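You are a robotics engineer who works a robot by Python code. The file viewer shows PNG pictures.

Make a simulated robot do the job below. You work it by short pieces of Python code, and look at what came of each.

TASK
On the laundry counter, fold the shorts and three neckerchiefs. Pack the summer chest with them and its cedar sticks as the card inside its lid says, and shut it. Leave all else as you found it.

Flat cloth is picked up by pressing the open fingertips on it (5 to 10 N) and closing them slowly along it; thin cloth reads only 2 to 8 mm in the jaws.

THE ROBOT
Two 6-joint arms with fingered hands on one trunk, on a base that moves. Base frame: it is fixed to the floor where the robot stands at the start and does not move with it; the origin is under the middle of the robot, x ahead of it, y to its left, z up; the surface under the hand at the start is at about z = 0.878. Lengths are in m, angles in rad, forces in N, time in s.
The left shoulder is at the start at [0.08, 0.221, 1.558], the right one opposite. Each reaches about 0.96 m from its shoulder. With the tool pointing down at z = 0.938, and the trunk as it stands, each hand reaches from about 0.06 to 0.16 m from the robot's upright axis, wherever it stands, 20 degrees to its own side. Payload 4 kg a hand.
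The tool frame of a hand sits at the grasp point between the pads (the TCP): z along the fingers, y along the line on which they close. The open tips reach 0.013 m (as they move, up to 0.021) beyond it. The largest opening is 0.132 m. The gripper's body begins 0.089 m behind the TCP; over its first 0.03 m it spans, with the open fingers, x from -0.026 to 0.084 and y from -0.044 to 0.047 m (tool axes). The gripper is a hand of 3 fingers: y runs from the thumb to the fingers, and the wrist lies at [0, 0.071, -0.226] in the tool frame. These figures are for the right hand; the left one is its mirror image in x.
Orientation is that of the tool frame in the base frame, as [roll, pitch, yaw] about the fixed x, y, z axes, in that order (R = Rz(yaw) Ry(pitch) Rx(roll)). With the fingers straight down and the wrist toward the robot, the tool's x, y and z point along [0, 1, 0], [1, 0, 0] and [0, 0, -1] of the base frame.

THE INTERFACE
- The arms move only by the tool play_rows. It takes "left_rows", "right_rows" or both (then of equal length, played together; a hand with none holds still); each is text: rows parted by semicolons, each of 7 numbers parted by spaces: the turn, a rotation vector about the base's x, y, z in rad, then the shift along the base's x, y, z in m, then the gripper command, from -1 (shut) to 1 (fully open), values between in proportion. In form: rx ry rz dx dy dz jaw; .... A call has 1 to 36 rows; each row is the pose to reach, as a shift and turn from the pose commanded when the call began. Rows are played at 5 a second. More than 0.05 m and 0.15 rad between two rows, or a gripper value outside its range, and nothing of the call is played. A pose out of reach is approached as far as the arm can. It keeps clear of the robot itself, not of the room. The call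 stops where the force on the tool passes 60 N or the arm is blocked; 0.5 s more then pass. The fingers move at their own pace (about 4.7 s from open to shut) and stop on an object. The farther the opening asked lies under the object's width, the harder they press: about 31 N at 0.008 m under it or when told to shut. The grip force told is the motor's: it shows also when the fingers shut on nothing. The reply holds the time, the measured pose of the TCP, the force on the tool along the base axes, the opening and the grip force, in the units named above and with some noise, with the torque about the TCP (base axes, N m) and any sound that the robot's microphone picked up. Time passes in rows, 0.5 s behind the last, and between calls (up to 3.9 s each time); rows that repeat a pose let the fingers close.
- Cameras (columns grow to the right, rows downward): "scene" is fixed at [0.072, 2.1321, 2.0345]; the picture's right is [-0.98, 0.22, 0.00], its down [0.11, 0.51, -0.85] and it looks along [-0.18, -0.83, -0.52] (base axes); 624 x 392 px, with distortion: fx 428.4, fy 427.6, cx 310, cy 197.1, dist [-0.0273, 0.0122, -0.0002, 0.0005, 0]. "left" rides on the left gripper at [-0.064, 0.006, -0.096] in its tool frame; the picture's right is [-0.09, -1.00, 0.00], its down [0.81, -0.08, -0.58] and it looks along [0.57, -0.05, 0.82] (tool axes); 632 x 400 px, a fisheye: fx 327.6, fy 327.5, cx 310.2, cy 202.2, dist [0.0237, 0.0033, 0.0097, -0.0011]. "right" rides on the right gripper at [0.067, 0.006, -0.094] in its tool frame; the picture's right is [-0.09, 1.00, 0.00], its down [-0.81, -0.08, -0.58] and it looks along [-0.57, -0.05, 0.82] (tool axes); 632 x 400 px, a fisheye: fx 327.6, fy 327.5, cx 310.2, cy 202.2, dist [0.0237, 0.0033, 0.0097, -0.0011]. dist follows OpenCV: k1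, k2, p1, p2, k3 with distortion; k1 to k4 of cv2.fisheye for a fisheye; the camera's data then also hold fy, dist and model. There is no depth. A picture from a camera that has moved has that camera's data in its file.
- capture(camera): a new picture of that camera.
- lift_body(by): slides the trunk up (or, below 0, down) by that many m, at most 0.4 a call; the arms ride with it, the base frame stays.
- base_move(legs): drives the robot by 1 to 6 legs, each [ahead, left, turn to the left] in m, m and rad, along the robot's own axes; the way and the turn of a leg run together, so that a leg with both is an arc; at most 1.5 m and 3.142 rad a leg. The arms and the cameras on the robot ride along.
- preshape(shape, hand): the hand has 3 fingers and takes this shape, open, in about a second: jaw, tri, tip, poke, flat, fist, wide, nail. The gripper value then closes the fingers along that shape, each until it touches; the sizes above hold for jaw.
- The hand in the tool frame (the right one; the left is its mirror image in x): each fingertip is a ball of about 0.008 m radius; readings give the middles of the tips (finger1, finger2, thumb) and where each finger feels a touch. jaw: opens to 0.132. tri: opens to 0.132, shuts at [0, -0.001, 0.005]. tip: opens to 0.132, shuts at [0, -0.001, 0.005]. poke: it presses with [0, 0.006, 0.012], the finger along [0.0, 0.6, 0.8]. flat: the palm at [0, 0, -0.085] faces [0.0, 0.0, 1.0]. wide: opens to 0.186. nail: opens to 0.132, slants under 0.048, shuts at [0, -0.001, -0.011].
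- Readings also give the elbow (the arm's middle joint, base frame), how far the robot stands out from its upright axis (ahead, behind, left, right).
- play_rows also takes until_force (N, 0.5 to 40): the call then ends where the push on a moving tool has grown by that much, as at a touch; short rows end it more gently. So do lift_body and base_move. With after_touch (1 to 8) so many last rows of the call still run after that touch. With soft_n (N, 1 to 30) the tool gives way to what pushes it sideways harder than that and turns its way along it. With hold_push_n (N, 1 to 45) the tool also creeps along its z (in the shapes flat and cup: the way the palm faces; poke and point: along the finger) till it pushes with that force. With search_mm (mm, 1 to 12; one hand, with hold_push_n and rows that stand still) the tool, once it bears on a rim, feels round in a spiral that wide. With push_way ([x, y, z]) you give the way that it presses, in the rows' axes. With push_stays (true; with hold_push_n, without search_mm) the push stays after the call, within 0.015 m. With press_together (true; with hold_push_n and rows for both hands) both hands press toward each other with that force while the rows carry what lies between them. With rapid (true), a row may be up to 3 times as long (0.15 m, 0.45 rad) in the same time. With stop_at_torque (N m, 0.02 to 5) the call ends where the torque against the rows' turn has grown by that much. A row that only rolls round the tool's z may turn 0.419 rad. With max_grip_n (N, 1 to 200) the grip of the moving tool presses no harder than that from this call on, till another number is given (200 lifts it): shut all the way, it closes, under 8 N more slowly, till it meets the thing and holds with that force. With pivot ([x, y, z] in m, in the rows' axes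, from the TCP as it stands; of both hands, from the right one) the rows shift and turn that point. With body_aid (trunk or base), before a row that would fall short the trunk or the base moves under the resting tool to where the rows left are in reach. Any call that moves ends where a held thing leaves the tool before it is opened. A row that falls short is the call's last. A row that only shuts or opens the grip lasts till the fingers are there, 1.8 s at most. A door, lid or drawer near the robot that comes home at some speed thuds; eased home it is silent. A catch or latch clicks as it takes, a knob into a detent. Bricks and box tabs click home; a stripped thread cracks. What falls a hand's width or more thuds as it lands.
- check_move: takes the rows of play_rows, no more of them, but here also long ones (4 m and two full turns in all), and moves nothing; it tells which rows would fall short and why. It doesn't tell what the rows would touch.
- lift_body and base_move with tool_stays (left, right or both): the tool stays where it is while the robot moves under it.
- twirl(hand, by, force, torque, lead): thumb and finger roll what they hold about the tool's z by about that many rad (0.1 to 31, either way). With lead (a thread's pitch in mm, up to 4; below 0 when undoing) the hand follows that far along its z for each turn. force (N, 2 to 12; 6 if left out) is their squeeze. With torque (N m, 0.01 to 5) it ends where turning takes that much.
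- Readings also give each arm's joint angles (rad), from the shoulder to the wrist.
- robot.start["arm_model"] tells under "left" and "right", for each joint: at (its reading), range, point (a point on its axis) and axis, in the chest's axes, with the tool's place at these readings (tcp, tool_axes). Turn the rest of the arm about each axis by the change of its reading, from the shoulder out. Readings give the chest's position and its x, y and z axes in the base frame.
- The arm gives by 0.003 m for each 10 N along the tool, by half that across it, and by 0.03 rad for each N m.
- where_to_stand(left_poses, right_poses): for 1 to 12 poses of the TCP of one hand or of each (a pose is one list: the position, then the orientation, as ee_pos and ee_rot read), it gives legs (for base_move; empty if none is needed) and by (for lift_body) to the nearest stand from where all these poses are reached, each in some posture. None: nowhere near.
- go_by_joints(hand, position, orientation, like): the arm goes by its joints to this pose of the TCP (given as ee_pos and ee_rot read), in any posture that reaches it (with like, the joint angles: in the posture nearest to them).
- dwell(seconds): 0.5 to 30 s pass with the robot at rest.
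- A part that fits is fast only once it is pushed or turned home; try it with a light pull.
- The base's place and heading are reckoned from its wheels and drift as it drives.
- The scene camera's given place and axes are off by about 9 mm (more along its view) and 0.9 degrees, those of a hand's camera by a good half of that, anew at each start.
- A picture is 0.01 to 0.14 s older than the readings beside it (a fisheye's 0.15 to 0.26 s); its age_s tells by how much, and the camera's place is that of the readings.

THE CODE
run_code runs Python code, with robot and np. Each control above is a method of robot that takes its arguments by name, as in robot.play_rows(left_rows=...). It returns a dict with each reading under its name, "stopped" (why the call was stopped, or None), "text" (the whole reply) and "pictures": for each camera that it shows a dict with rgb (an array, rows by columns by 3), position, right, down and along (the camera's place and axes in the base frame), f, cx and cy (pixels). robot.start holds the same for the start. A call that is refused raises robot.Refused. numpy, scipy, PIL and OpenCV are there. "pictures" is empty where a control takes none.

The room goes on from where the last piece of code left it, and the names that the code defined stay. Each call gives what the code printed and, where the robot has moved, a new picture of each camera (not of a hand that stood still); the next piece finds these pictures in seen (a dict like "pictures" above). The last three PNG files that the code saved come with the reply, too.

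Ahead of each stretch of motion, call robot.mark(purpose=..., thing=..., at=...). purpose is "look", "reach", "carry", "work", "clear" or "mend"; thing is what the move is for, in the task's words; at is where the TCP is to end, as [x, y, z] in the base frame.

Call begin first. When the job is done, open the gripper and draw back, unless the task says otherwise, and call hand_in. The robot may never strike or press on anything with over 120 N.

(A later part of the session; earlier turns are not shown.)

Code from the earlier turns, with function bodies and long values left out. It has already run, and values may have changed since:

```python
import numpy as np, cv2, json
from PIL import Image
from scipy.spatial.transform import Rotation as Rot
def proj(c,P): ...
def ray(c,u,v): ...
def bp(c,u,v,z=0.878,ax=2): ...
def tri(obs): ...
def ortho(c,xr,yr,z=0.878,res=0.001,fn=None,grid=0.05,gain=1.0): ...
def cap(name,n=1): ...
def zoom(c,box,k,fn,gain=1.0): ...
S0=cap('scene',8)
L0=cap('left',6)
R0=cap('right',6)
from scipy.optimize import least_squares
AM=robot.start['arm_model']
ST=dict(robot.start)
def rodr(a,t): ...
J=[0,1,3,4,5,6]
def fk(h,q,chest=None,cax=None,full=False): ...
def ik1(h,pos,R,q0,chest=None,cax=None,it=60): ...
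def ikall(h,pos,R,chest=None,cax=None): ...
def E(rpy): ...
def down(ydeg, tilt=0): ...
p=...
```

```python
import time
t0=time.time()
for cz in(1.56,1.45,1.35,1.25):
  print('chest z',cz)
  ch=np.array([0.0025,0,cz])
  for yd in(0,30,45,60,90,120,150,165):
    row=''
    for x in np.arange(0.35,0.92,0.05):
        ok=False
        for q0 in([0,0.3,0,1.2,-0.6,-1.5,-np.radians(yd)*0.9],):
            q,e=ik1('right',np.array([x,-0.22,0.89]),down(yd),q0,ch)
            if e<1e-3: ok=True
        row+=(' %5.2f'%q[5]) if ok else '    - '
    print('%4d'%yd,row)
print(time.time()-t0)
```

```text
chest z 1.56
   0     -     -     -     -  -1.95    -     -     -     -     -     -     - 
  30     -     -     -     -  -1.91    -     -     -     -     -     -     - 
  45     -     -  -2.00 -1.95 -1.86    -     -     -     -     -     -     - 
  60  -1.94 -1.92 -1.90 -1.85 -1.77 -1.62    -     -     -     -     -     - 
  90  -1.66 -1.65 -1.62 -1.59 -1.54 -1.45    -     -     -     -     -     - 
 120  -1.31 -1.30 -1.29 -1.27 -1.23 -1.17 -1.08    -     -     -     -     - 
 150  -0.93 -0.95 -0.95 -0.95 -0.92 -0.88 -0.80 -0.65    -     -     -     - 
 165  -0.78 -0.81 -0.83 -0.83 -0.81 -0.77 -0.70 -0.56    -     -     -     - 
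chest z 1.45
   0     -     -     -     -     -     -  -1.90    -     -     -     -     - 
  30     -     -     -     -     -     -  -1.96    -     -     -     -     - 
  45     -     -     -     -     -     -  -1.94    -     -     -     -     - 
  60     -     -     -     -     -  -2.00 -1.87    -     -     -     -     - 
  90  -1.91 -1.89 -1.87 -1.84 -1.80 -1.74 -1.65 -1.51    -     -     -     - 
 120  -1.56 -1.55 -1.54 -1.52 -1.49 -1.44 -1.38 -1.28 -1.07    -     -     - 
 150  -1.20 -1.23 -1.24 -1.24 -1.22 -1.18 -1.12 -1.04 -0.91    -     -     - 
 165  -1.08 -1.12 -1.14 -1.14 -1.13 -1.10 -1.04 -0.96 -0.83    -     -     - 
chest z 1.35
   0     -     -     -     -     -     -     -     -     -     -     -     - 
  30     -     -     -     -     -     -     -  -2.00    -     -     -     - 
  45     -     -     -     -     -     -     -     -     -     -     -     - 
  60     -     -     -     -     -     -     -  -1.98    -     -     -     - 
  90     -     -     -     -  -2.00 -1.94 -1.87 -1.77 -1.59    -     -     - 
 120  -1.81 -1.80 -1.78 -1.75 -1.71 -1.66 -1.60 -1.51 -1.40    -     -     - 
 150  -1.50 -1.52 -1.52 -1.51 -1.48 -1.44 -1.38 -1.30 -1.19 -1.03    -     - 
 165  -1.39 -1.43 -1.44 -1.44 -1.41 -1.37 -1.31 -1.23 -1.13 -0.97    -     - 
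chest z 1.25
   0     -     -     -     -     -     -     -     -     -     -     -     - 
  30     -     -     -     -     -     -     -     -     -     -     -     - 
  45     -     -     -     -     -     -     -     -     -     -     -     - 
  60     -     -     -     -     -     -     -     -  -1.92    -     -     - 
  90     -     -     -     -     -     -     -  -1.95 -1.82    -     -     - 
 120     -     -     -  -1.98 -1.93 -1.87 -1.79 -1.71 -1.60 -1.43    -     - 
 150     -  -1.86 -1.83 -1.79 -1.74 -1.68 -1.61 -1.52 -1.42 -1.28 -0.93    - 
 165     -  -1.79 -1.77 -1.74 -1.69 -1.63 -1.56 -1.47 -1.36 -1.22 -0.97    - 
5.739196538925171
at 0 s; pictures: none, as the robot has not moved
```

```python
from scipy.spatial.transform import Slerp
from scipy.interpolate import PchipInterpolator
CMD={h:[np.array(ST[h+'_ee_pos']),E(ST[h+'_ee_rot']),1.0] for h in('left','right')}
def jw(w): return float(np.clip(w/0.132*2-1,-1,1))
def meas(h): return np.array(ST[h+'_ee_pos']),E(ST[h+'_ee_rot'])
def upd(r):
    for k,v in r.items():
        if k not in('pictures',): ST[k]=v
def rep(hs=('left','right')):
    print('t',ST['time'],'stopped',ST['stopped'],'chest',ST['chest position'])
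    for h in hs:
        print(' ',h,'pos',ST[h+'_ee_pos'],'rot',ST[h+'_ee_rot'],'F',ST[h+'_ft_force'],'T',ST[h+'_wrist_torque'],'w',ST[h+'_grip_width'],'gf',ST[h+'_gripper_force'],'q',ST[h+'_joint angles'])
def dense(start,wps,step=0.04,rstep=0.13,n=None,ease=True,smooth=True):
    # wps: (pos,R,jaw), None keeps the former
    W=[list(start)]
    for w in wps:
        w=list(w)+[None]*(3-len(w));W.append([np.array(w[0],float) if w[0] is not None else W[-1][0], w[1] if w[1] is not None else W[-1][1], w[2] if w[2] is not None else W[-1][2]])
    d=[max(np.linalg.norm(b[0]-a[0])/step,Rot.from_matrix(b[1]@a[1].T).magnitude()/rstep,1e-3) for a,b in zip(W[:-1],W[1:])]
    s=np.r_[0,np.cumsum(d)]
    Pp=np.array([w[0] for w in W]);sl=Slerp(s,Rot.from_matrix([w[1] for w in W]))
    f=PchipInterpolator(s,Pp) if smooth and len(W)>2 else (lambda t:np.stack([np.interp(t,s,Pp[:,i]) for i in range(3)],-1))
    N=n or max(1,int(np.ceil(s[-1]))+(1 if ease and s[-1]>1.5 else 0))
    while True:
        w=np.ones(N)
        if ease and N>2: w[0]=w[-1]=0.5
        t=np.clip(np.cumsum(w)/w.sum()*s[-1],0,s[-1])
        P=f(t);Rs=sl(t);jj=np.interp(t,s,[w[2] for w in W])
        PP=np.vstack([Pp[:1],P]);RR=Rot.concatenate([Rot.from_matrix(W[0][1]),Rs])
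        if np.linalg.norm(np.diff(PP,axis=0),axis=1).max()<0.0495 and (RR[1:]*RR[:-1].inv()).magnitude().max()<0.148: break
        N+=1
    return [(P[i],Rs[i].as_matrix(),float(jj[i])) for i in range(N)]
def rows(start,path):
    return '; '.join(' '.join('%.5f'%v for v in np.r_[Rot.from_matrix(R@start[1].T).as_rotvec(),p-start[0],np.clip(j,-1,1)]) for p,R,j in path)
def sim(h,path,q=None,chest=None,verbose=True):
    q=np.array(ST[h+'_joint angles'] if q is None else q,float);out=[];worst=0;mj=0
    for i,(p,R,j) in enumerate(path):
        q2,e=ik1(h,p,R,q,chest);mj=max(mj,np.abs(q2-q).max());q=q2;out.append((q.copy(),e))
    es=np.array([o[1] for o in out]);Q=np.array([o[0] for o in out])
    wr=np.array([fk(h,x,chest,full=True)[2][5] for x in Q]);el=np.array([fk(h,x,chest,full=True)[2][3] for x in Q])
    if verbose: print(h,'n',len(path),'bad rows',np.where(es>2e-3)[0].tolist(),'maxerr %.4f'%es.max(),'max dq %.2f'%mj,'qend',np.round(q[J],2),'q5 range',Q[:,5].min().round(2),Q[:,5].max().round(2),'wrist',wr.min(0).round(2),wr.max(0).round(2))
    return Q,es
def play(left=None,right=None,show=True,**kw):
    paths={h:p for h,p in(('left',left),('right',right)) if p}
    N=max(len(p) for p in paths.values())
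    for h in paths: paths[h]=paths[h]+[paths[h][-1]]*(N-len(paths[h]))
    nch=int(np.ceil(N/36));sz=int(np.ceil(N/nch))
    for a in range(0,N,sz):
        args={h+'_rows':rows(CMD[h],p[a:a+sz]) for h,p in paths.items()}
        r=robot.play_rows(**args,**kw);upd(r)
        for h,p in paths.items():
            last=p[a:a+sz][-1];mp,mR=meas(h)
            if r['stopped'] or 'hold_push_n' in kw or 'soft_n' in kw or np.linalg.norm(mp-last[0])>0.012: CMD[h]=[mp,mR,last[2]]
            else: CMD[h]=[last[0].copy(),last[1].copy(),last[2]]
        if r['stopped']: break
    if show: rep(tuple(paths))
    return r
def path(h,wps,**kw): return dense(CMD[h],wps,**kw)
def chk(left=None,right=None):
    a={h+'_rows':rows(CMD[h],p[:36]) for h,p in(('left',left),('right',right)) if p}
    print(robot.check_move(**a)['text'])
pl=path('left',[([0.53,0.14,1.03],down(0,42),1),([0.49,0.04,1.03],down(0,55),0.4)])
sim('left',pl);chk(left=pl)
```

```text
left n 7 bad rows [] maxerr 0.0000 max dq 0.17 qend [-0.6  -0.16  1.94 -0.15 -1.57  0.58] q5 range -1.93 -1.57 wrist [0.35 0.04 1.22] [0.54 0.21 1.25]
every row is in reach
left fingertips at the last pose, as now bent (base frame): [[0.535, 0.028, 1.087], [0.535, 0.052, 1.087], [0.449, 0.04, 0.966]]
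at 0 s; pictures: scene
```

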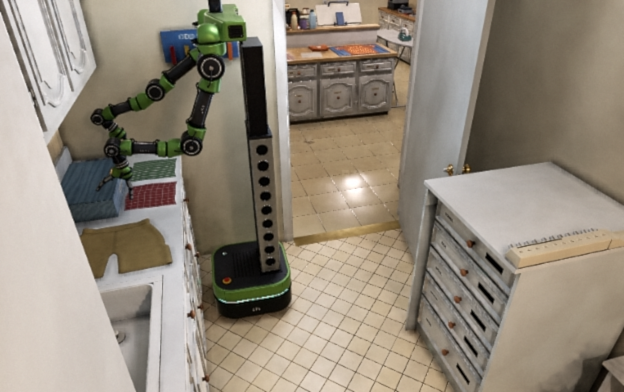

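```python
robot.mark(purpose='reach',thing='lid of the summer chest',at=[0.50,0.04,1.02])
pl=path('left',[([0.54,0.14,1.02],down(0,42),1),([0.50,0.04,1.02],down(0,55),0.6)])
r=play(left=pl);print(r['text'])
L1=cap('left',4);zoom(L1,(0,0,632,400),2.3,'a.png',1.2)
```

```text
t 2.5 stopped None chest [0.002, -0.0003, 1.5588]
  left pos [0.4996, 0.0401, 1.0198] rot [2.183, 0.0, 1.569] F [1.0, 0.7, -2.0] T [-0.05, -0.14, -0.09] w 0.1044 gf 0.1 q [-0.581, -0.141, 0.0, 1.897, -0.143, -1.536, 0.569]
time: 2.5
left_ee_pos: [0.4996, 0.0401, 1.0198]
left_ee_rot: [2.183, 0.0, 1.569]
left_ft_force: [1.0, 0.7, -2.0]
left_wrist_torque: [-0.05, -0.14, -0.09]
left_grip_width: 0.1044
left_gripper_force: 0.1
left_shape: jaw
left_fingertips: [[-0.0121, 0.0602, 0.0056], [0.0124, 0.06, 0.0054], [-0.0001, -0.0618, 0.0042]]
left_joint angles: [-0.581, -0.141, 0.0, 1.897, -0.143, -1.536, 0.569]
left_elbow: [0.067, 0.229, 1.181]
right_ee_pos: [0.6371, -0.24, 0.9875]
right_ee_rot: [-3.14, 0.002, 1.569]
right_ft_force: [0.0, -0.2, 0.0]
right_wrist_torque: [0.02, 0.0, 0.01]
right_grip_width: 0.1318
right_gripper_force: 0.0
right_shape: jaw
right_fingertips: [[0.0118, 0.074, 0.0054], [-0.0122, 0.074, 0.0051], [0.0003, -0.0747, 0.004]]
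right_joint angles: [0.03, 0.848, 0.0, 0.459, -0.021, -2.005, -0.03]
right_elbow: [0.386, -0.23, 1.339]
left joints allow a turn about the tool's z of: [5.411, -5.061]
trunk travel left (down, up): [-0.81, 0.03]
robot x, y, heading: [-0.0019, 0.0013, -0.006]
stands out: [0.76, 0.29, 0.32, 0.3]
chest position: [0.002, -0.0003, 1.5588]
chest axes: [[1.0, 0.0, -0.0013], [0.0, 1.0, 0.0002], [0.0013, -0.0002, 1.0]]
at 2 s; pictures: scene, left, a.png
```

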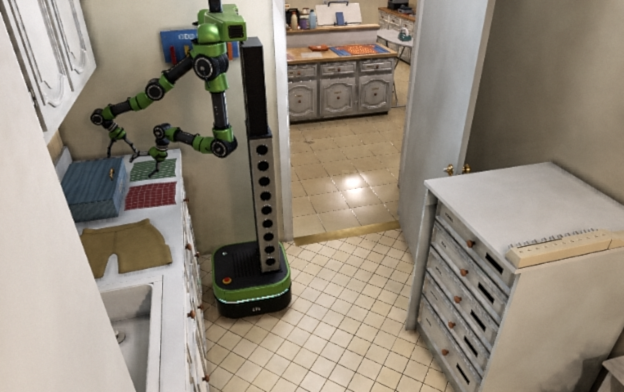

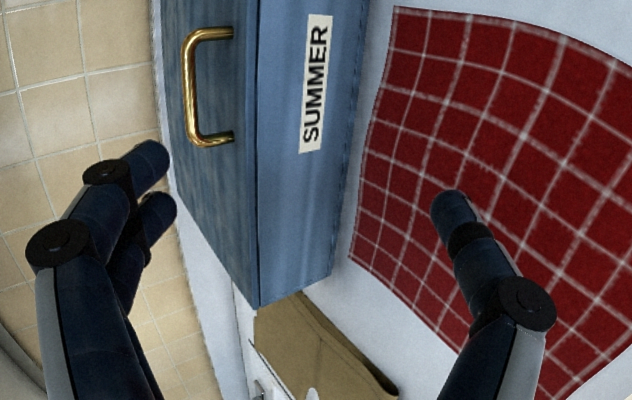

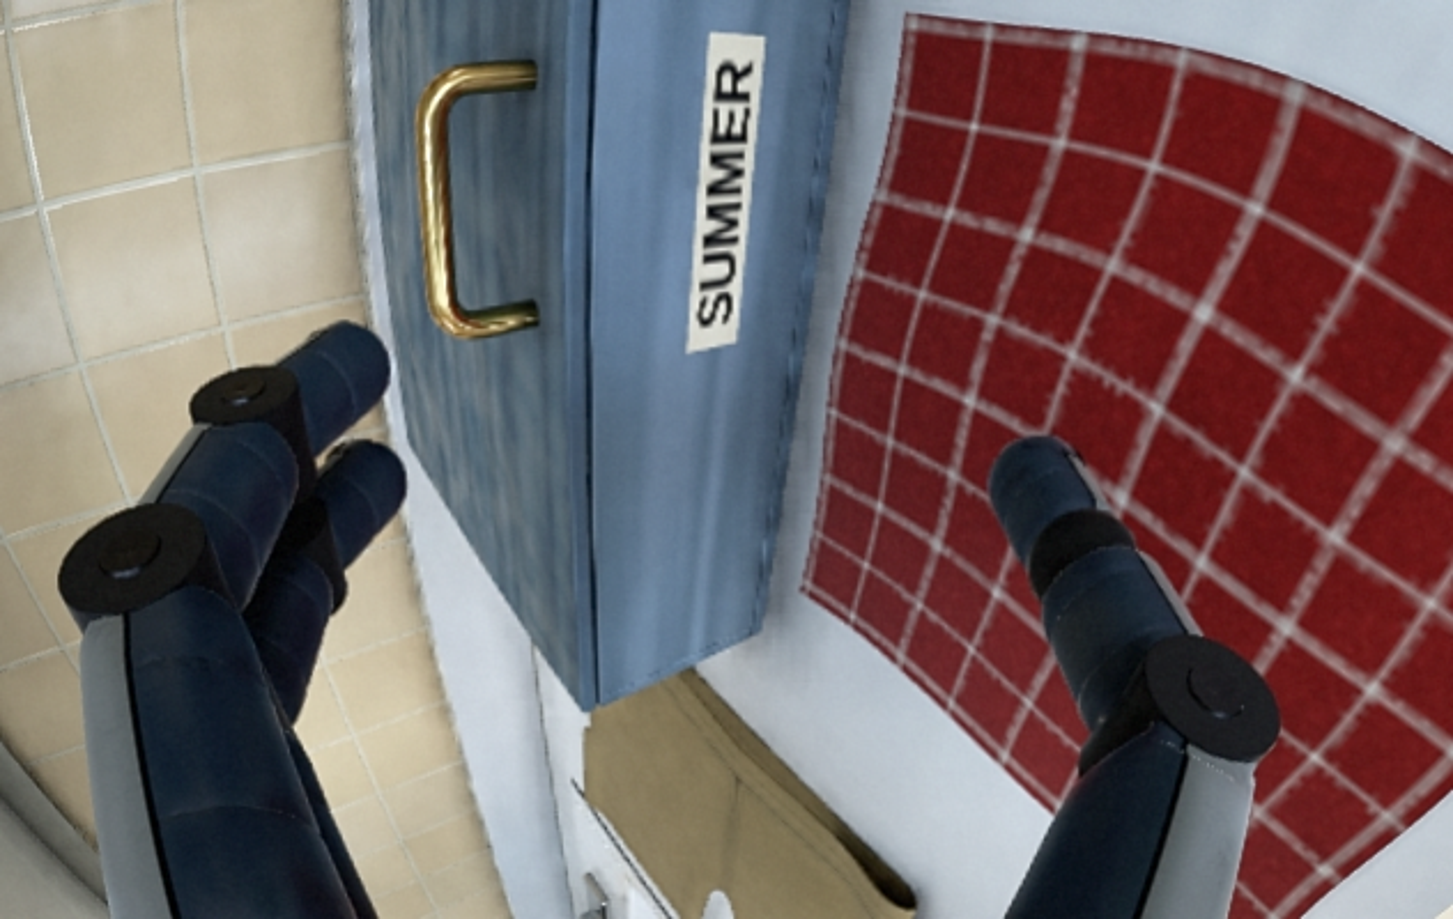

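```python
S1=cap('scene',6);zoom(S1,(55,140,185,230),10,'a.png',1.4)
k=2.3
print('FL top',tri([(L0,668/k,617/k),(L1,584/k,712/k)]))
print('FL bot',tri([(L0,848/k,405/k),(L1,762/k,632/k)]))
print('red c',tri([(L0,948/k,280/k),(L1,800/k,592/k)]))
print('BL top',tri([(L0,108/k,335/k),(L1,407/k,440/k)]))
for z in(0.98,0.984):
    print(z,bp(L1,535/k,73/k,z),bp(L1,535/k,314/k,z),'edge',bp(L1,570/k,0,z),bp(L1,563/k,300/k,z),bp(L1,584/k,712/k,z),'back',bp(L1,370/k,0,z),bp(L1,407/k,440/k,z))
b=bp(L1,535/k,73/k,0.982);b2=bp(L1,535/k,314/k,0.982)
print(bp(L1,432/k,190/k,(b[0]+b2[0])/2,0),bp(L1,418/k,190/k,(b[0]+b2[0])/2,0),bp(L1,448/k,190/k,(b[0]+b2[0])/2,0))
print('bottom',bp(L1,850/k,0),bp(L1,805/k,350/k),bp(L1,762/k,632/k))
ortho(L1,(0.3,0.7),(-0.1,0.4),fn='b.png',res=0.0005)
```

```text
FL top (array([0.611 , 0.2631, 0.9882]), [0.00026473397723112926, 0.0002591666119012518])
FL bot (array([0.6118, 0.2663, 0.8834]), [0.0003176257729058311, 0.00031255031143291427])
red c (array([0.5922, 0.2198, 0.8839]), [0.00010910444379925284, 9.714849177939489e-05])
BL top (array([0.8861, 0.2766, 0.9888]), [0.0015025349906938154, 0.001499336406135479])
0.98 [0.6605 0.0037 0.98  ] [0.6603 0.0905 0.98  ] edge [ 0.6361 -0.0207  0.98  ] [0.6359 0.0757 0.98  ] [0.6274 0.2888 0.98  ] back [ 0.9323 -0.0205  0.98  ] [0.9386 0.3094 0.98  ]
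0.984 [0.6509 0.0026 0.984 ] [0.6507 0.0859 0.984 ] edge [ 0.6275 -0.0209  0.984 ] [0.6274 0.0717 0.984 ] [0.6192 0.2762 0.984 ] back [ 0.9117 -0.0207  0.984 ] [0.9177 0.296  0.984 ]
[0.6556 0.0378 1.0169] [0.6556 0.0371 1.0214] [0.6556 0.0386 1.0116]
bottom [ 0.6272 -0.0289  0.878 ] [0.6226 0.1101 0.878 ] [0.6167 0.2744 0.878 ]
at 2 s; pictures: a.png, b.png
```

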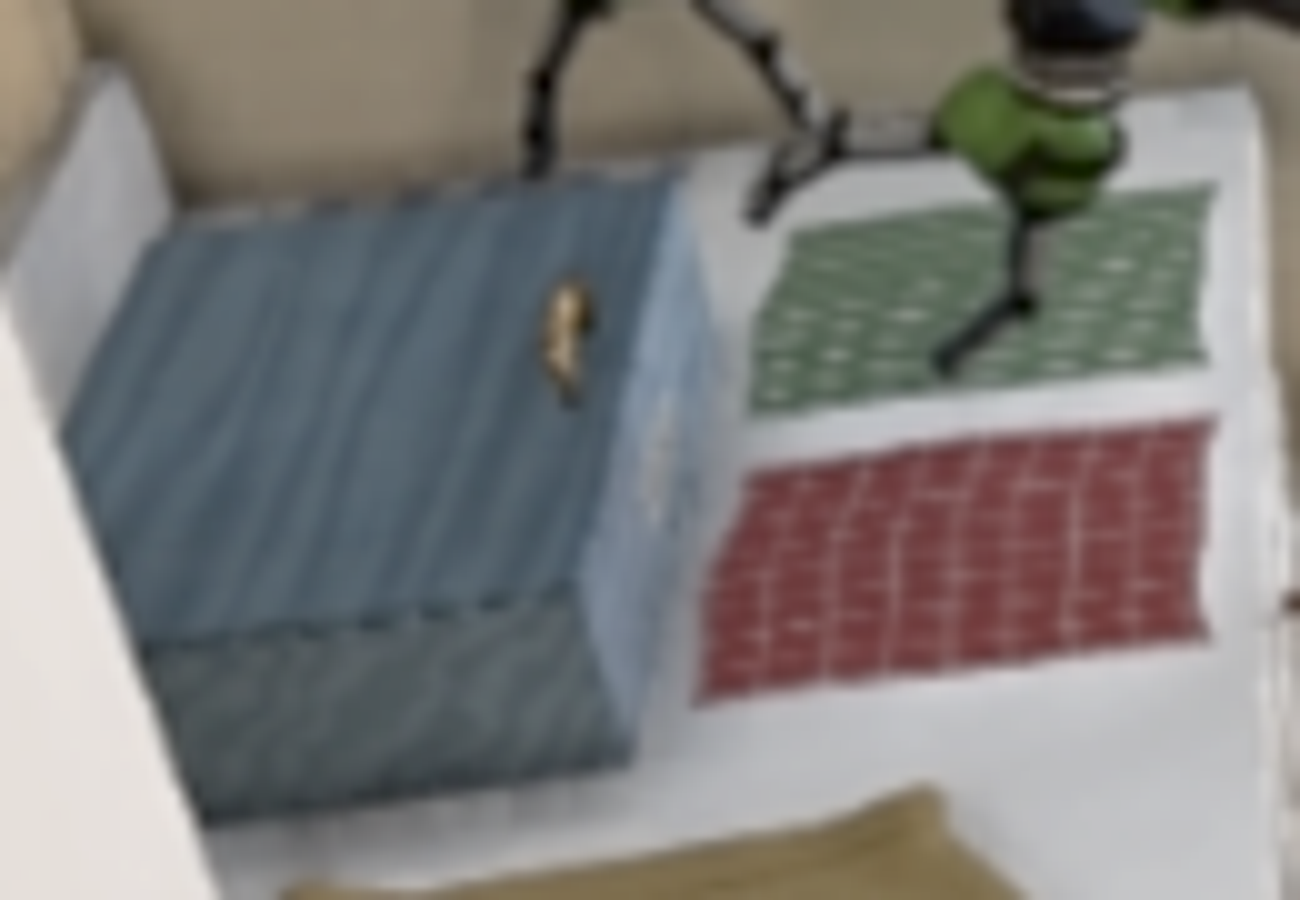

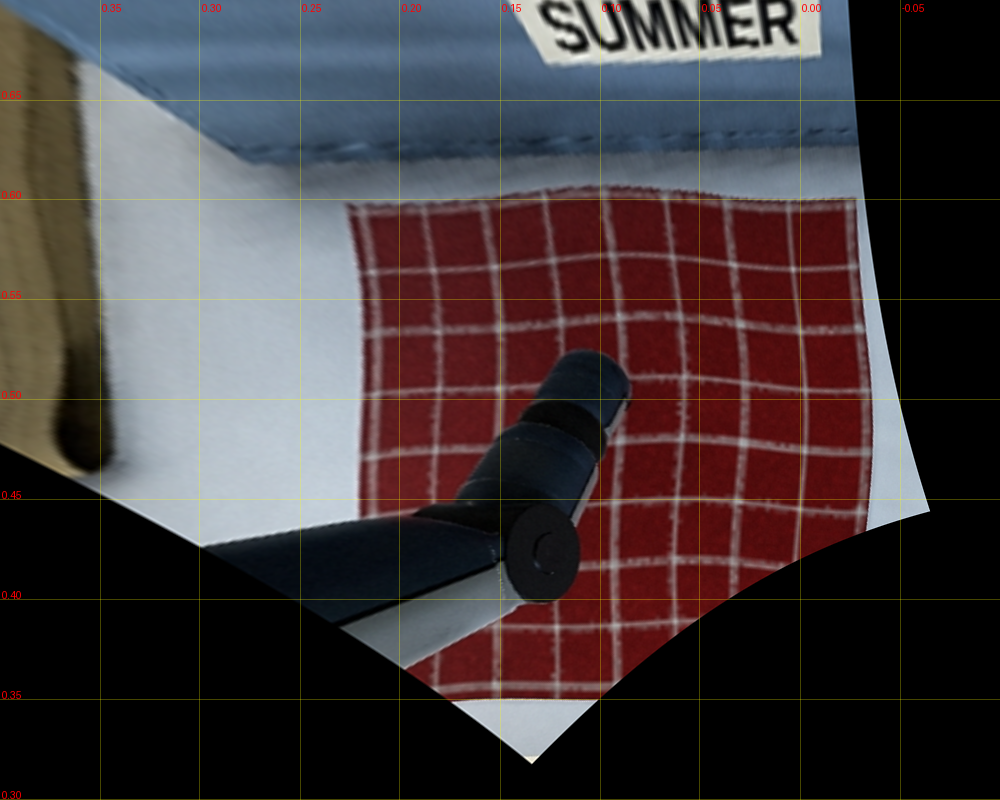

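```python
YAW=0.040  # chest's turn
HG=np.array([0.896,0.052,0.977])   # hinge point at the middle
ex=np.array([np.cos(YAW),np.sin(YAW),0]);ey=np.array([-np.sin(YAW),np.cos(YAW),0]);ez=np.array([0,0,1.])
def lidpt(th,r,hh,s=0):
    th=np.radians(th)
    return HG+ey*s+r*(-np.cos(th)*ex+np.sin(th)*ez)+hh*(np.sin(th)*ex+np.cos(th)*ez)
yd=np.degrees(YAW)
print(lidpt(0,0.247,0.043))
for t in(15,20,25,30,35):
    print(t,[np.round(q[J],2).tolist() for q in ikall('left',lidpt(0,0.247,0.036),down(yd,t))])
for th,t in((15,35),(25,40),(35,45),(35,35),(40,50)):
    s=ikall('left',lidpt(th,0.247,0.036),down(yd,t))
    print(th,t,[np.round(q[J],2).tolist() for q in s],[fk('left',q,full=True)[2][5] for q in s])
print('right')
for hd in(0,15,25,-15):
  for th,t in((30,62),(50,52),(70,46),(85,45),(100,45)):
    R=down(180+hd,-t);p=lidpt(th,0.25,0.003,-0.17)
    s=ikall('right',p,R)
    print(hd,th,t,p,[np.round(q[J],2).tolist() for q in s],[fk('right',q,full=True)[2][5] for q in s[:1]])
```

```text
[0.6492 0.0421 1.02  ]
15 [[-0.3, 0.68, 0.89, 0.15, -1.97, 0.37]]
20 [[-0.31, 0.6, 1.02, 0.13, -1.95, 0.38]]
25 [[-0.32, 0.53, 1.13, 0.1, -1.9, 0.38]]
30 [[-0.34, 0.47, 1.22, 0.07, -1.85, 0.39]]
35 [[-0.35, 0.42, 1.29, 0.03, -1.79, 0.39]]
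15 35 [[-0.34, 0.48, 1.37, 0.03, -1.93, 0.39]] [array([0.5955, 0.0399, 1.301 ])]
25 40 [[-0.34, 0.5, 1.43, 0.0, -1.93, 0.38]] [array([0.5967, 0.04  , 1.3322])]
35 45 [[-0.33, 0.54, 1.43, -0.03, -1.9, 0.36]] [array([0.605 , 0.0403, 1.3576])]
35 35 [] []
40 50 [[-0.33, 0.54, 1.45, -0.07, -1.83, 0.35]] [array([0.6028, 0.0402, 1.3624])]
right
0 30 62 [ 0.688  -0.1265  1.1046] [[-0.25, 0.02, 1.56, -2.27, -0.32, -0.9], [-0.25, 0.02, 1.56, 0.87, 0.32, 2.24]] [array([ 0.4556, -0.1264,  1.1481])]
0 50 52 [ 0.7445 -0.1242  1.1704] [[-0.22, 0.21, 1.63, -0.75, -0.32, -2.42], [-0.22, 0.21, 1.63, 2.39, 0.32, 0.72]] [array([ 0.5232, -0.124 ,  1.2536])]
0 70 46 [ 0.8202 -0.1212  1.2129] [[-0.19, 0.47, 1.44, -0.44, -0.45, -2.73], [-0.19, 0.47, 1.44, 2.7, 0.45, 0.42]] [array([ 0.6088, -0.121 ,  1.3189])]
0 85 45 [ 0.884  -0.1186  1.2263] [[-0.17, 0.67, 1.15, -0.48, -0.38, -2.68], [-0.17, 0.67, 1.15, 2.66, 0.38, 0.46]] [array([ 0.6745, -0.1185,  1.3359])]
0 100 45 [ 0.9491 -0.116   1.2227] [[-0.16, 0.94, 0.63, -1.04, -0.18, -2.09], [-0.16, 0.95, 0.63, 2.09, 0.18, 1.05]] [array([ 0.7395, -0.1159,  1.3323])]
15 30 62 [ 0.688  -0.1265  1.1046] [[-0.09, 0.01, 1.57, -0.7, 0.26, -2.43], [-0.09, 0.01, 1.56, 2.44, -0.26, 0.72]] [array([ 0.4634, -0.1864,  1.1481])]
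15 50 52 [ 0.7445 -0.1242  1.1704] [[-0.09, 0.2, 1.64, -2.5, 0.29, -0.62], [-0.09, 0.2, 1.64, 0.64, -0.29, 2.53]] [array([ 0.5307, -0.1815,  1.2536])]
15 70 46 [ 0.8202 -0.1212  1.2129] [[-0.08, 0.47, 1.44, -2.72, 0.45, -0.4], [-0.08, 0.47, 1.44, 0.42, -0.45, 2.75]] [array([ 0.616 , -0.1759,  1.3188])]
15 85 45 [ 0.884  -0.1186  1.2263] [[-0.08, 0.67, 1.15, -2.64, 0.38, -0.49], [-0.08, 0.67, 1.15, 0.5, -0.38, 2.65]] [array([ 0.6816, -0.1728,  1.3359])]
15 100 45 [ 0.9491 -0.116   1.2227] [[-0.08, 0.95, 0.62, -2.01, 0.2, -1.14], [-0.08, 0.95, 0.62, 1.13, -0.2, 2.0]] [array([ 0.7466, -0.1701,  1.3323])]
25 30 62 [ 0.688  -0.1265  1.1046] [[0.01, 0.05, 1.53, -1.12, 0.49, -1.98], [0.01, 0.05, 1.53, 2.02, -0.49, 1.17]] [array([ 0.4773, -0.2246,  1.1482])]
25 50 52 [ 0.7445 -0.1242  1.1704] [[-0.01, 0.23, 1.6, -2.02, 0.48, -1.06], [-0.01, 0.23, 1.6, 1.12, -0.48, 2.09]] [array([ 0.5439, -0.2177,  1.2536])]
25 70 46 [ 0.8202 -0.1212  1.2129] [[-0.02, 0.5, 1.39, -2.29, 0.57, -0.8], [-0.02, 0.5, 1.39, 0.85, -0.57, 2.35]] [array([ 0.6286, -0.2105,  1.3188])]
25 85 45 [ 0.884  -0.1186  1.2263] [[-0.02, 0.71, 1.08, -2.19, 0.51, -0.92], [-0.02, 0.71, 1.08, 0.95, -0.51, 2.22]] [array([ 0.6941, -0.2071,  1.3358])]
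25 100 45 [ 0.9491 -0.116   1.2227] [[-0.02, 1.04, 0.44, -1.59, 0.41, -1.59], [-0.02, 1.04, 0.44, 1.55, -0.41, 1.55]] [array([ 0.7591, -0.2045,  1.3322])]
-15 30 62 [ 0.688  -0.1265  1.1046] [[-0.38, 0.09, 1.47, -1.92, -0.68, -1.29], [-0.38, 0.09, 1.47, 1.23, 0.68, 1.85]] [array([ 0.4635, -0.0662,  1.1481])]
-15 50 52 [ 0.7445 -0.1242  1.1704] [[-0.33, 0.27, 1.55, -1.27, -0.62, -1.95], [-0.33, 0.27, 1.55, 1.87, 0.62, 1.19]] [array([ 0.5308, -0.0668,  1.2537])]
-15 70 46 [ 0.8202 -0.1212  1.2129] [[-0.28, 0.52, 1.35, -1.01, -0.65, -2.2], [-0.28, 0.52, 1.35, 2.13, 0.65, 0.94]] [array([ 0.616 , -0.0663,  1.3189])]
-15 85 45 [ 0.884  -0.1186  1.2263] [[-0.25, 0.73, 1.04, -1.09, -0.59, -2.08], [-0.25, 0.73, 1.04, 2.05, 0.59, 1.06]] [array([ 0.6817, -0.0643,  1.3359])]
-15 100 45 [ 0.9491 -0.116   1.2227] [[-0.23, 1.15, 0.21, 1.37, 0.5, 1.84]] [array([ 0.7458, -0.0622,  1.3326])]
at 2 s; pictures: none, as the robot has not moved
```

```python
Rh=down(yd,28);bar=lidpt(0,0.247,0.043)
pre=bar-0.045*Rh[:,2]
RF=down(-160,-48)
pr=path('right',[([0.60,-0.24,1.05],down(-25,5),0.6),([0.56,-0.22,1.10],down(-95,0),0.2),([0.57,-0.17,1.17],RF,jw(0.06))],rstep=0.145)
pl=path('left',[([0.56,0.04,1.07],down(1,42),jw(0.06)),(pre,Rh,jw(0.04))],n=len(pr)//2)
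sim('left',pl);sim('right',pr);chk(pl+[pl[-1]]*(len(pr)-len(pl)),pr)
```

```text
left n 11 bad rows [8, 9, 10] maxerr 0.0115 max dq 0.10 qend [-0.34  0.45  1.39  0.09 -2.01  0.42] q5 range -2.01 -1.59 wrist [0.37 0.04 1.22] [0.58 0.04 1.3 ]
right n 23 bad rows [0, 1, 2, 3, 4, 5, 6, 7, 8, 9, 10] maxerr 0.1316 max dq 0.29 qend [ 0.08 -0.22  2.15  0.86 -0.58  2.35] q5 range -2.01 -0.58 wrist [ 0.37 -0.31  1.23] [ 0.7  -0.24  1.33]
left hand would fall short: row 9, 10, 11, 12, 13, 14, 15, 16, 17, 18, 19, 20, 21, 22, 23 (row 9: joint 5 at its end (1 is at the shoulder); short by 0.007 m and 0.035 rad; no clear posture reaches the last pose from here; it does with the base 0.0 m ahead and 0.1 to the left; it does with the tool turned by [0.175, -0.175, 0.087] rad about the base axes; with body_aid the robot looks for a place from which the rows are in reach)
right hand would fall short: row 1, 2, 3, 4, 5, 6, 7, 8, 9, 10, 11, 12, 13, 14, 15, 16, 17, 18, 19, 20, 21, 22, 23 (row 1: joint 5 at its end (1 is at the shoulder); short by 0.013 m and 0.052 rad; another posture of the arm reaches the last pose; with body_aid the robot looks for a place from which the rows are in reach)
left fingertips at the last pose, as now bent (base frame): [[0.683, 0.032, 1.083], [0.682, 0.056, 1.083], [0.574, 0.039, 1.027]]
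right fingertips at the last pose, as now bent (base frame): [[0.53, -0.197, 1.112], [0.521, -0.174, 1.112], [0.619, -0.152, 1.223]]
at 2 s; pictures: scene
```

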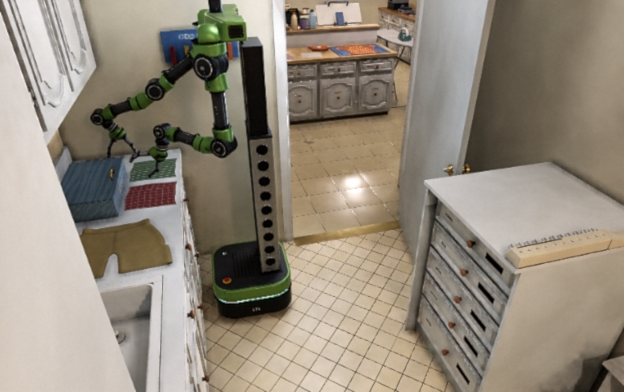

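```python
def jpath(h,wps,n=None,q0=None,j0=None,step=0.045,rstep=0.14):
    # wps: (pos,R,jaw) or (q,jaw); joint-space spline, turned into rows
    q=np.array(ST[h+'_joint angles'] if q0 is None else q0,float)
    if q0 is None: q,_=ik1(h,CMD[h][0],CMD[h][1],q)
    Q=[q];jj=[CMD[h][2] if j0 is None else j0]
    for w in wps:
        if len(w)==2: q=np.array(w[0],float)
        else:
            q2,e=ik1(h,np.array(w[0],float),w[1],q)
            if e>1e-3:
                s=ikall(h,w[0],w[1])
                if not s: print('UNREACHABLE',h,w[0],e)
                else: q2=min(s,key=lambda a:np.abs(a-q).sum())
            q=q2
        Q.append(q);jj.append(jj[-1] if w[-1] is None else w[-1])
    Q=np.array(Q);s=np.r_[0,np.cumsum(np.maximum(np.linalg.norm(np.diff(Q,axis=0)*[2,2,0,1.5,1,1,.7],axis=1),1e-3))]
    f=PchipInterpolator(s,Q);tt=np.linspace(0,s[-1],200);F=[fk(h,x) for x in f(tt)]
    d=[max(np.linalg.norm(b[0]-a[0])/step,Rot.from_matrix(b[1]@a[1].T).magnitude()/rstep) for a,b in zip(F[:-1],F[1:])]
    u=np.r_[0,np.cumsum(d)];N=n or int(np.ceil(u[-1]))+1
    N=max(N,int(np.ceil(u[-1]))+1)
    w=np.ones(N)
    if N>2: w[0]=w[-1]=0.5
    t=np.interp(np.cumsum(w)/w.sum()*u[-1],u,tt)
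    return [(*fk(h,f(x)),float(np.interp(x,s,jj))) for x in t]
def handpts(h,p,R,j):
    w=(j+1)/2*0.132;m=1 if h=='right' else -1;y=w/2+0.008
    L=[(0.012,y,0.005,0.008),(-0.012,y,0.005,0.008),(0,-y,0.004,0.008)]
    ky=0.6*y+0.028
    L+=[(0.014,ky,-0.045,0.013),(-0.014,ky,-0.045,0.013),(0,-ky,-0.045,0.013),(0,0.02,-0.11,0.03),(0,-0.02,-0.11,0.03),(m*0.067,0.006,-0.105,0.02),(0,0.03,-0.17,0.04),(0,0.071,-0.226,0.052)]
    L=np.array(L);return p+L[:,:3]@R.T,L[:,3]
NAMES=['f1','f2','th','k1','k2','kt','palm','palm','cam','flange','wrist']
LID={'th':0}
def boxd(P,lo,hi):
    d=np.maximum(np.array(lo)-P,P-np.array(hi));return np.linalg.norm(np.maximum(d,0),axis=1)+np.minimum(d.max(1),0)
CH=dict(x0=-0.274,x1=0.0,y0=-0.228,y1=0.228,top=0.977,wall=0.008,floor=0.888)
def envd(P):
    C=np.stack([(P-HG)@ex,(P-HG)@ey,P[:,2]],1);o={}
    o['counter']=boxd(P,[0.31,-0.5,0],[1.0,1.5,0.878])
    o['wall']=P[:,1]+0.45-0.035*(P[:,0]-0.55)
    o['back']=0.96-0.035*P[:,1]-P[:,0]
    o['cab']=boxd(P+np.outer(P[:,1],[0.035,0,0]),[0.69,-0.6,1.41],[1.1,1.5,2.3])
    c=CH;w=c['wall']
    o['chest']=np.min([boxd(C,[c['x0'],c['y0'],0.8],[c['x0']+w,c['y1'],c['top']]),boxd(C,[c['x1']-w,c['y0'],0.8],[c['x1'],c['y1'],c['top']]),boxd(C,[c['x0'],c['y0'],0.8],[c['x1'],c['y0']+w,c['top']]),boxd(C,[c['x0'],c['y1']-w,0.8],[c['x1'],c['y1'],c['top']])],0)
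    th=np.radians(LID['th']);D=P-HG
    Lc=np.stack([D@(-np.cos(th)*ex+np.sin(th)*ez),D@ey,D@(np.sin(th)*ex+np.cos(th)*ez)],1)
    o['lid']=boxd(Lc,[0,c['y0'],0],[0.274,c['y1'],0.009])
    return o
def clear(h,pth,thr=0.03):
    Q,es=sim(h,pth);best={}
    for i,((p,R,j),q) in enumerate(zip(pth,Q)):
        P,r=handpts(h,p,R,j);pts=fk(h,q,full=True)[2]
        P=np.vstack([P,pts[3],(pts[3]+pts[5])/2]);r=np.r_[r,0.065,0.04]
        for k,d in envd(P).items():
            d=d-r;a=d.argmin()
            if k not in best or d[a]<best[k][0]: best[k]=(round(float(d[a]),3),(NAMES+['elbow','fore'])[a],i)
    print('   near:',{k:v for k,v in best.items() if v[0]<thr})
def both(pl,pr):
    N=max(len(pl),len(pr));a=pl+[pl[-1]]*(N-len(pl));b=pr+[pr[-1]]*(N-len(pr));m=(9,)
    Qa,_=sim('left',a,verbose=False);Qb,_=sim('right',b,verbose=False)
    for i in range(N):
        o=[]
        for h,x,q in(('left',a[i],Qa[i]),('right',b[i],Qb[i])):
            P,r=handpts(h,*x);pts=fk(h,q,full=True)[2]
            o.append((np.vstack([P]+[pts[3]+(pts[5]-pts[3])*t for t in(0,.25,.5,.75)]),np.r_[r,0.065,0.045,0.04,0.045]))
        D=np.linalg.norm(o[0][0][:,None]-o[1][0][None],axis=2)-o[0][1][:,None]-o[1][1][None]
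        if D.min()<m[0]: m=(round(float(D.min()),3),i,np.unravel_index(D.argmin(),D.shape))
    print('   arms apart:',m)
Rh=down(yd,33);pre=bar-0.04*Rh[:,2]
pr=jpath('right',[([0.60,-0.25,1.06],down(-75,0),0.2),([0.57,-0.17,1.17],RF,jw(0.06))])
pl=jpath('left',[([0.56,0.04,1.06],down(1,45),jw(0.06)),(pre,Rh,jw(0.04))],n=12)
clear('left',pl);clear('right',pr);both(pl,pr);chk(pl+[pl[-1]]*(len(pr)-len(pl)),pr)
```

```text
UNREACHABLE right [0.6, -0.25, 1.06] 0.009803605781519937
left n 12 bad rows [] maxerr 0.0002 max dq 0.08 qend [-0.36  0.39  1.45  0.05 -1.96  0.42] q5 range -1.96 -1.57 wrist [0.36 0.04 1.21] [0.56 0.04 1.29]
   near: {}
right n 23 bad rows [] maxerr 0.0000 max dq 0.18 qend [ 0.08 -0.22  2.15  0.86 -0.58  2.35] q5 range -2.01 -0.58 wrist [ 0.37 -0.32  1.22] [ 0.71 -0.24  1.29]
   near: {}
   arms apart: (0.086, 16, (np.int64(8), np.int64(5)))
every row is in reach
left fingertips at the last pose, as now bent (base frame): [[0.68, 0.031, 1.082], [0.679, 0.055, 1.082], [0.577, 0.039, 1.016]]
right fingertips at the last pose, as now bent (base frame): [[0.53, -0.197, 1.112], [0.521, -0.174, 1.112], [0.619, -0.152, 1.223]]
at 2 s; pictures: scene
```

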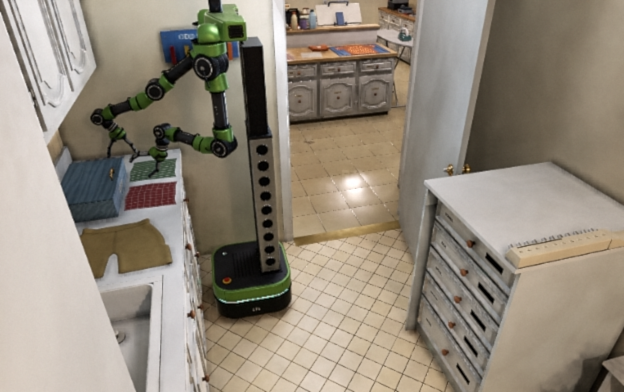

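```python
pr=jpath('right',[([0.59,-0.25,1.05],down(-80,0),0.2),([0.57,-0.17,1.17],RF,jw(0.06))])
clear('right',pr)
robot.mark(purpose='reach',thing='lid of the summer chest',at=pre.tolist())
r=play(left=pl,right=pr)
L2=cap('left',4);R2=cap('right',4);zoom(L2,(0,0,632,400),2.3,'a.png',1.2);zoom(R2,(0,0,632,400),2.3,'b.png',1.3)
```

```text
right n 24 bad rows [] maxerr 0.0000 max dq 0.17 qend [ 0.08 -0.22  2.15  0.86 -0.58  2.35] q5 range -1.99 -0.58 wrist [ 0.37 -0.32  1.22] [ 0.71 -0.24  1.28]
   near: {}
t 8.4 stopped None chest [0.0016, -0.0004, 1.5588]
  left pos [0.6264, 0.0413, 1.0533] rot [2.56, -0.001, 1.607] F [-0.2, -0.1, 0.4] T [0.02, -0.02, 0.02] w 0.0396 gf 0.0 q [-0.361, 0.38, 0.0, 1.466, 0.047, -1.955, 0.412]
  right pos [0.5683, -0.1695, 1.1697] rot [-2.307, 0.0, -1.217] F [0.3, 0.6, 0.2] T [-0.08, 0.01, -0.09] w 0.061 gf 0.0 q [0.079, -0.227, 0.0, 2.155, 0.871, -0.579, 2.34]
at 8 s; pictures: scene, right, left, a.png, b.png
```

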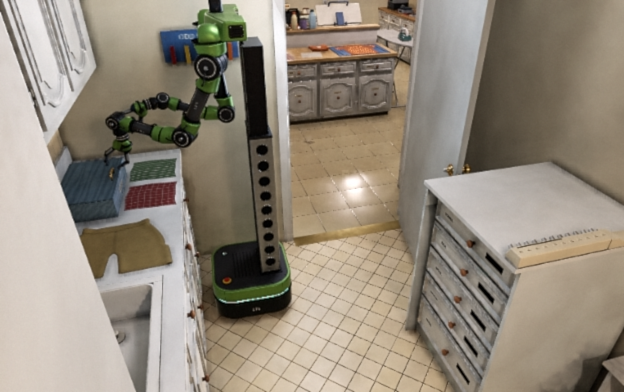

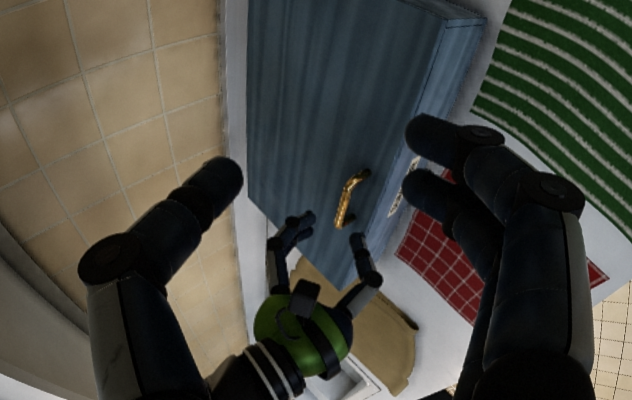

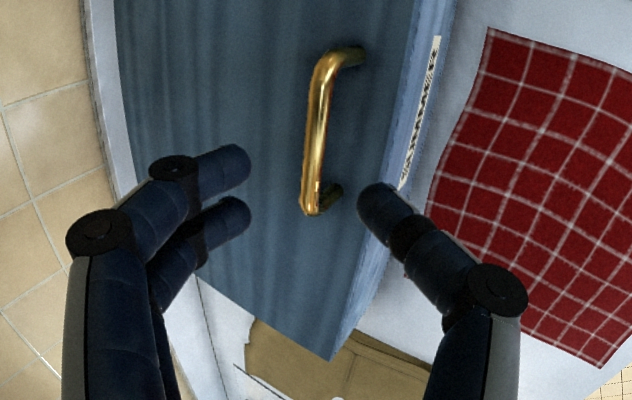

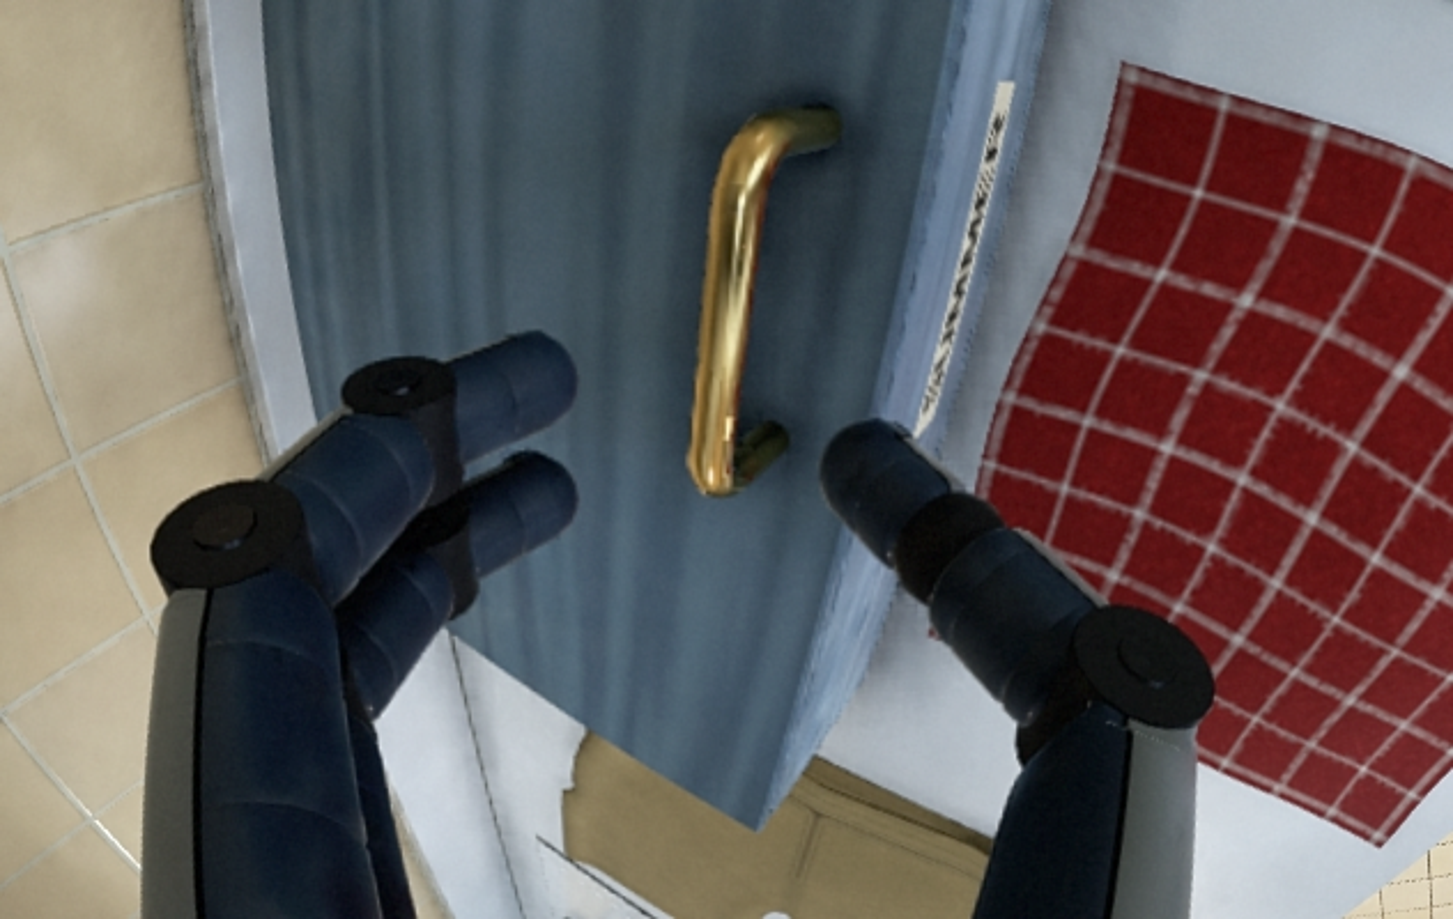

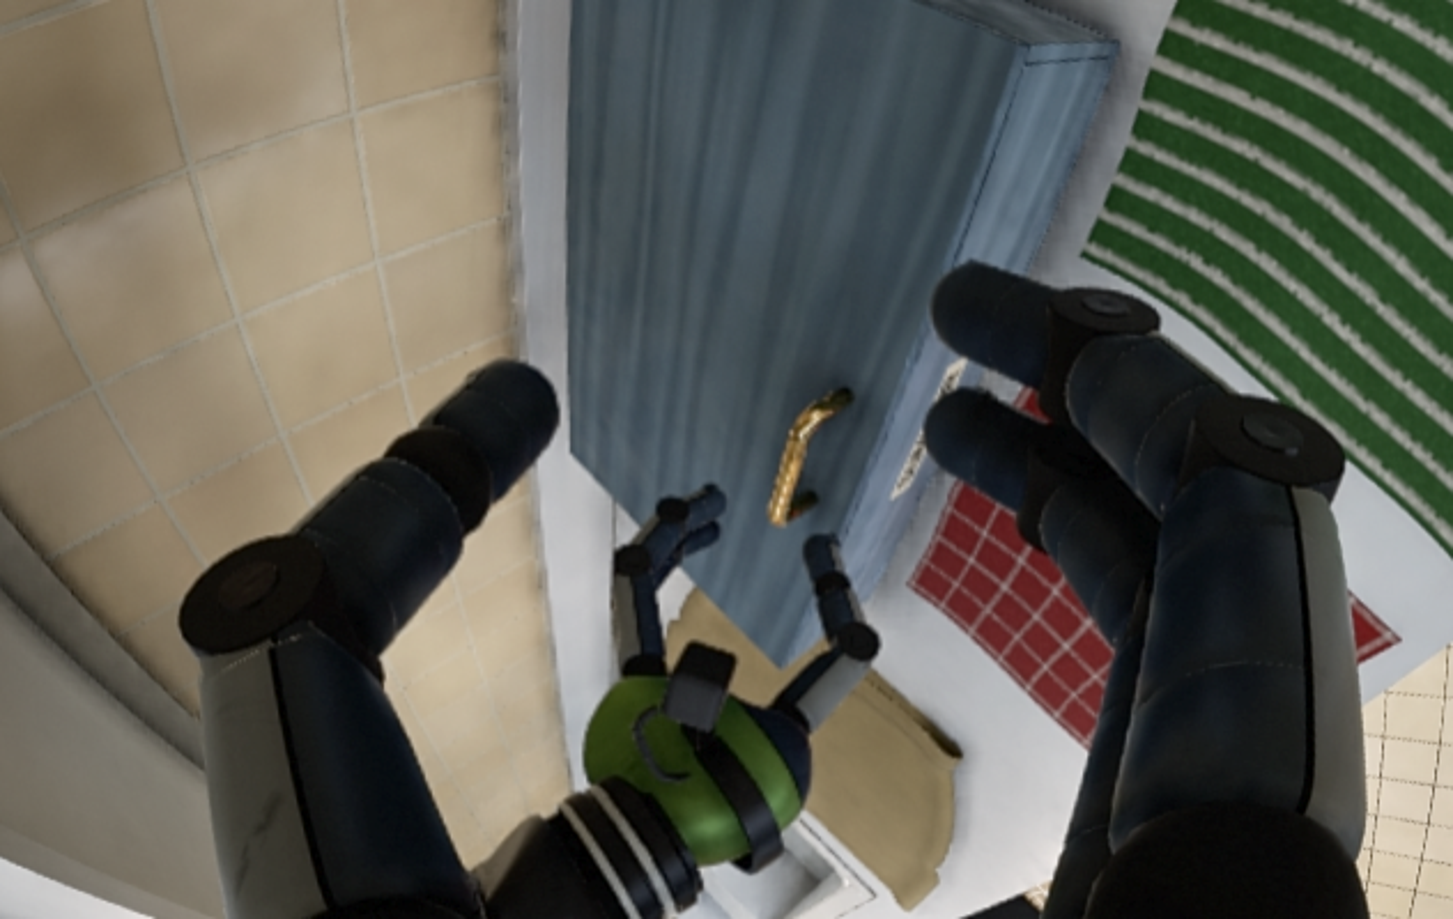

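```python
CAL={'left':np.zeros(6),'right':np.zeros(6),'scene':np.zeros(6)}
def adj(c,name,x=None):
    x=CAL[name] if x is None else x
    M=np.stack([c['right'],c['down'],c['along']],1);M2=M@Rot.from_rotvec(x[3:]).as_matrix()
    d=dict(c);d['position']=c['position']+M@x[:3];d['right'],d['down'],d['along']=M2.T;return d
V={'L0':(L0,'left'),'L1':(L1,'left'),'L2':(L2,'left'),'R0':(R0,'right'),'R2':(R2,'right'),'S0':(S0,'scene')}
def z23(u,v,k=2.3): return ((u+0.5)/k-0.5,(v+0.5)/k-0.5)
def sc(u,v,k=10): return (55+(u+0.5)/k-0.5,140+(v+0.5)/k-0.5)
OBS={'FLt':{'L0':z23(668,617),'L1':z23(584,712),'L2':z23(759,832),'R2':z23(781,668),'S0':sc(578,582)},
'FLb':{'L0':z23(848,405),'L1':z23(762,632),'S0':sc(633,763)},
'redFL':{'L0':z23(948,280),'L1':z23(800,592),'R2':z23(906,586),'S0':sc(693,708)},
'redFR':{'L1':z23(906,13),'L2':z23(1121,62),'S0':sc(745,473)},
'redNL':{'L2':z23(1381,848),'R2':z23(1402,640),'S0':sc(1212,640)},
'BLt':{'L0':z23(108,335),'L1':z23(407,440),'R2':z23(571,452)},
'FRt':{'R0':z23(668,95),'R2':z23(1018,42),'S0':sc(675,175)},
'hbR':{'L1':z23(532,73),'L2':z23(824,122),'R2':z23(842,397)},
'hbL':{'L1':z23(532,314),'L2':z23(772,437),'R2':z23(808,501)},
'lab':{'L1':z23(710,32),'L2':z23(997,82)},
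'grFL':{'R2':z23(1080,256),'S0':sc(750,418)},
'grFR':{'R0':z23(677,486),'S0':sc(790,232)},
'grNR':{'R0':z23(135,528),'S0':sc(1218,183)},
}
pL,RL=meas('left')
KNOWN=[('L2',pL+RL@np.array(ST['left_fingertips'][0]),z23(535,377)),('L2',pL+RL@np.array(ST['left_fingertips'][1]),z23(540,492)),('L2',pL+RL@np.array(ST['left_fingertips'][2]),z23(866,466)),
('R2',pL+RL@np.array(ST['left_fingertips'][0]),z23(711,498)),('R2',pL+RL@np.array(ST['left_fingertips'][2]),z23(820,548))]
pR,RR_=meas('right')
KNOWN+=[('R2',pR+RR_@np.array(ST['right_fingertips'][0]),z23(977,306)),('R2',pR+RR_@np.array(ST['right_fingertips'][1]),z23(964,428)),('R2',pR+RR_@np.array(ST['right_fingertips'][2]),z23(512,407))]
FLAT=['FLb','redFL','redFR','redNL','grFL','grFR','grNR']
def bundle(zc=None):
    names=list(OBS);X0=[tri([(V[v][0],*uv) for v,uv in OBS[n].items()])[0] for n in names]
    def res(x):
        cal={'left':x[:6],'right':x[6:12],'scene':x[12:18]};C={v:adj(c,n,cal[n]) for v,(c,n) in V.items()}
        X=x[19:].reshape(-1,3);o=[]
        for n,P in zip(names,X):
            for v,uv in OBS[n].items(): o+=list((proj(C[v],P)[0]-uv)/(0.7 if v[0]=='S' else 1.2))
            if n in FLAT: o.append((P[2]-x[18])/0.001)
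        for v,P,uv in KNOWN: o+=list((proj(C[v],P)[0]-uv)/3)
        o+=list(x[:12]/np.tile([.003]*3+[.006]*3,2))+list(x[12:18]/([.008]*3+[.012]*3))
        o.append((x[18]-(zc or 0.878))/(0.0007 if zc else 0.004))
        return np.array(o)
    s=least_squares(res,np.r_[np.zeros(18),0.878,np.ravel(X0)],loss='soft_l1',x_scale=0.01)
    CAL['left'],CAL['right'],CAL['scene']=s.x[:6],s.x[6:12],s.x[12:18]
    print(CAL,'z',s.x[18],'rms',np.sqrt(np.mean(s.fun**2)))
    return dict(zip(names,s.x[19:].reshape(-1,3)))
PT=bundle()
for n,p in PT.items(): print(n,p)
print('bar',tri([(adj(L2,'left'),*z23(728,290)),(adj(R2,'right'),*z23(791,470))]),tri([(adj(L2,'left'),*z23(728,290)),(adj(L1,'left'),*z23(434,205))]))
```

```text
{'left': array([ 0.0002, -0.0024, -0.0043,  0.003 ,  0.0063, -0.0039]), 'right': array([-0.0035,  0.011 , -0.0042,  0.0016, -0.0034,  0.0028]), 'scene': array([-0.0005,  0.0022, -0.0012,  0.0025, -0.0011,  0.0029])} z 0.8799945973549224 rms 10.10591990827697
FLt [0.612  0.263  0.9852]
FLb [0.6115 0.2631 0.8802]
redFL [0.5914 0.2159 0.8805]
redFR [ 0.5985 -0.0332  0.8796]
redNL [0.3418 0.208  0.8799]
BLt [0.8885 0.2747 0.9867]
FRt [ 0.6323 -0.192   0.9795]
hbR [ 0.6464 -0.0031  0.9871]
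hbL [0.6436 0.0775 0.9876]
lab [ 0.623  -0.0183  0.9388]
grFL [ 0.6015 -0.0854  0.8801]
grFR [ 0.6118 -0.334   0.8799]
grNR [ 0.3601 -0.3359  0.88  ]
bar (array([0.6422, 0.0252, 1.023 ]), [0.0009969814511518417, 0.0009963109762073728]) (array([0.6462, 0.032 , 1.0179]), [0.0038366901126486745, 0.003836108221637195])
at 8 s; pictures: none, as the robot has not moved
```

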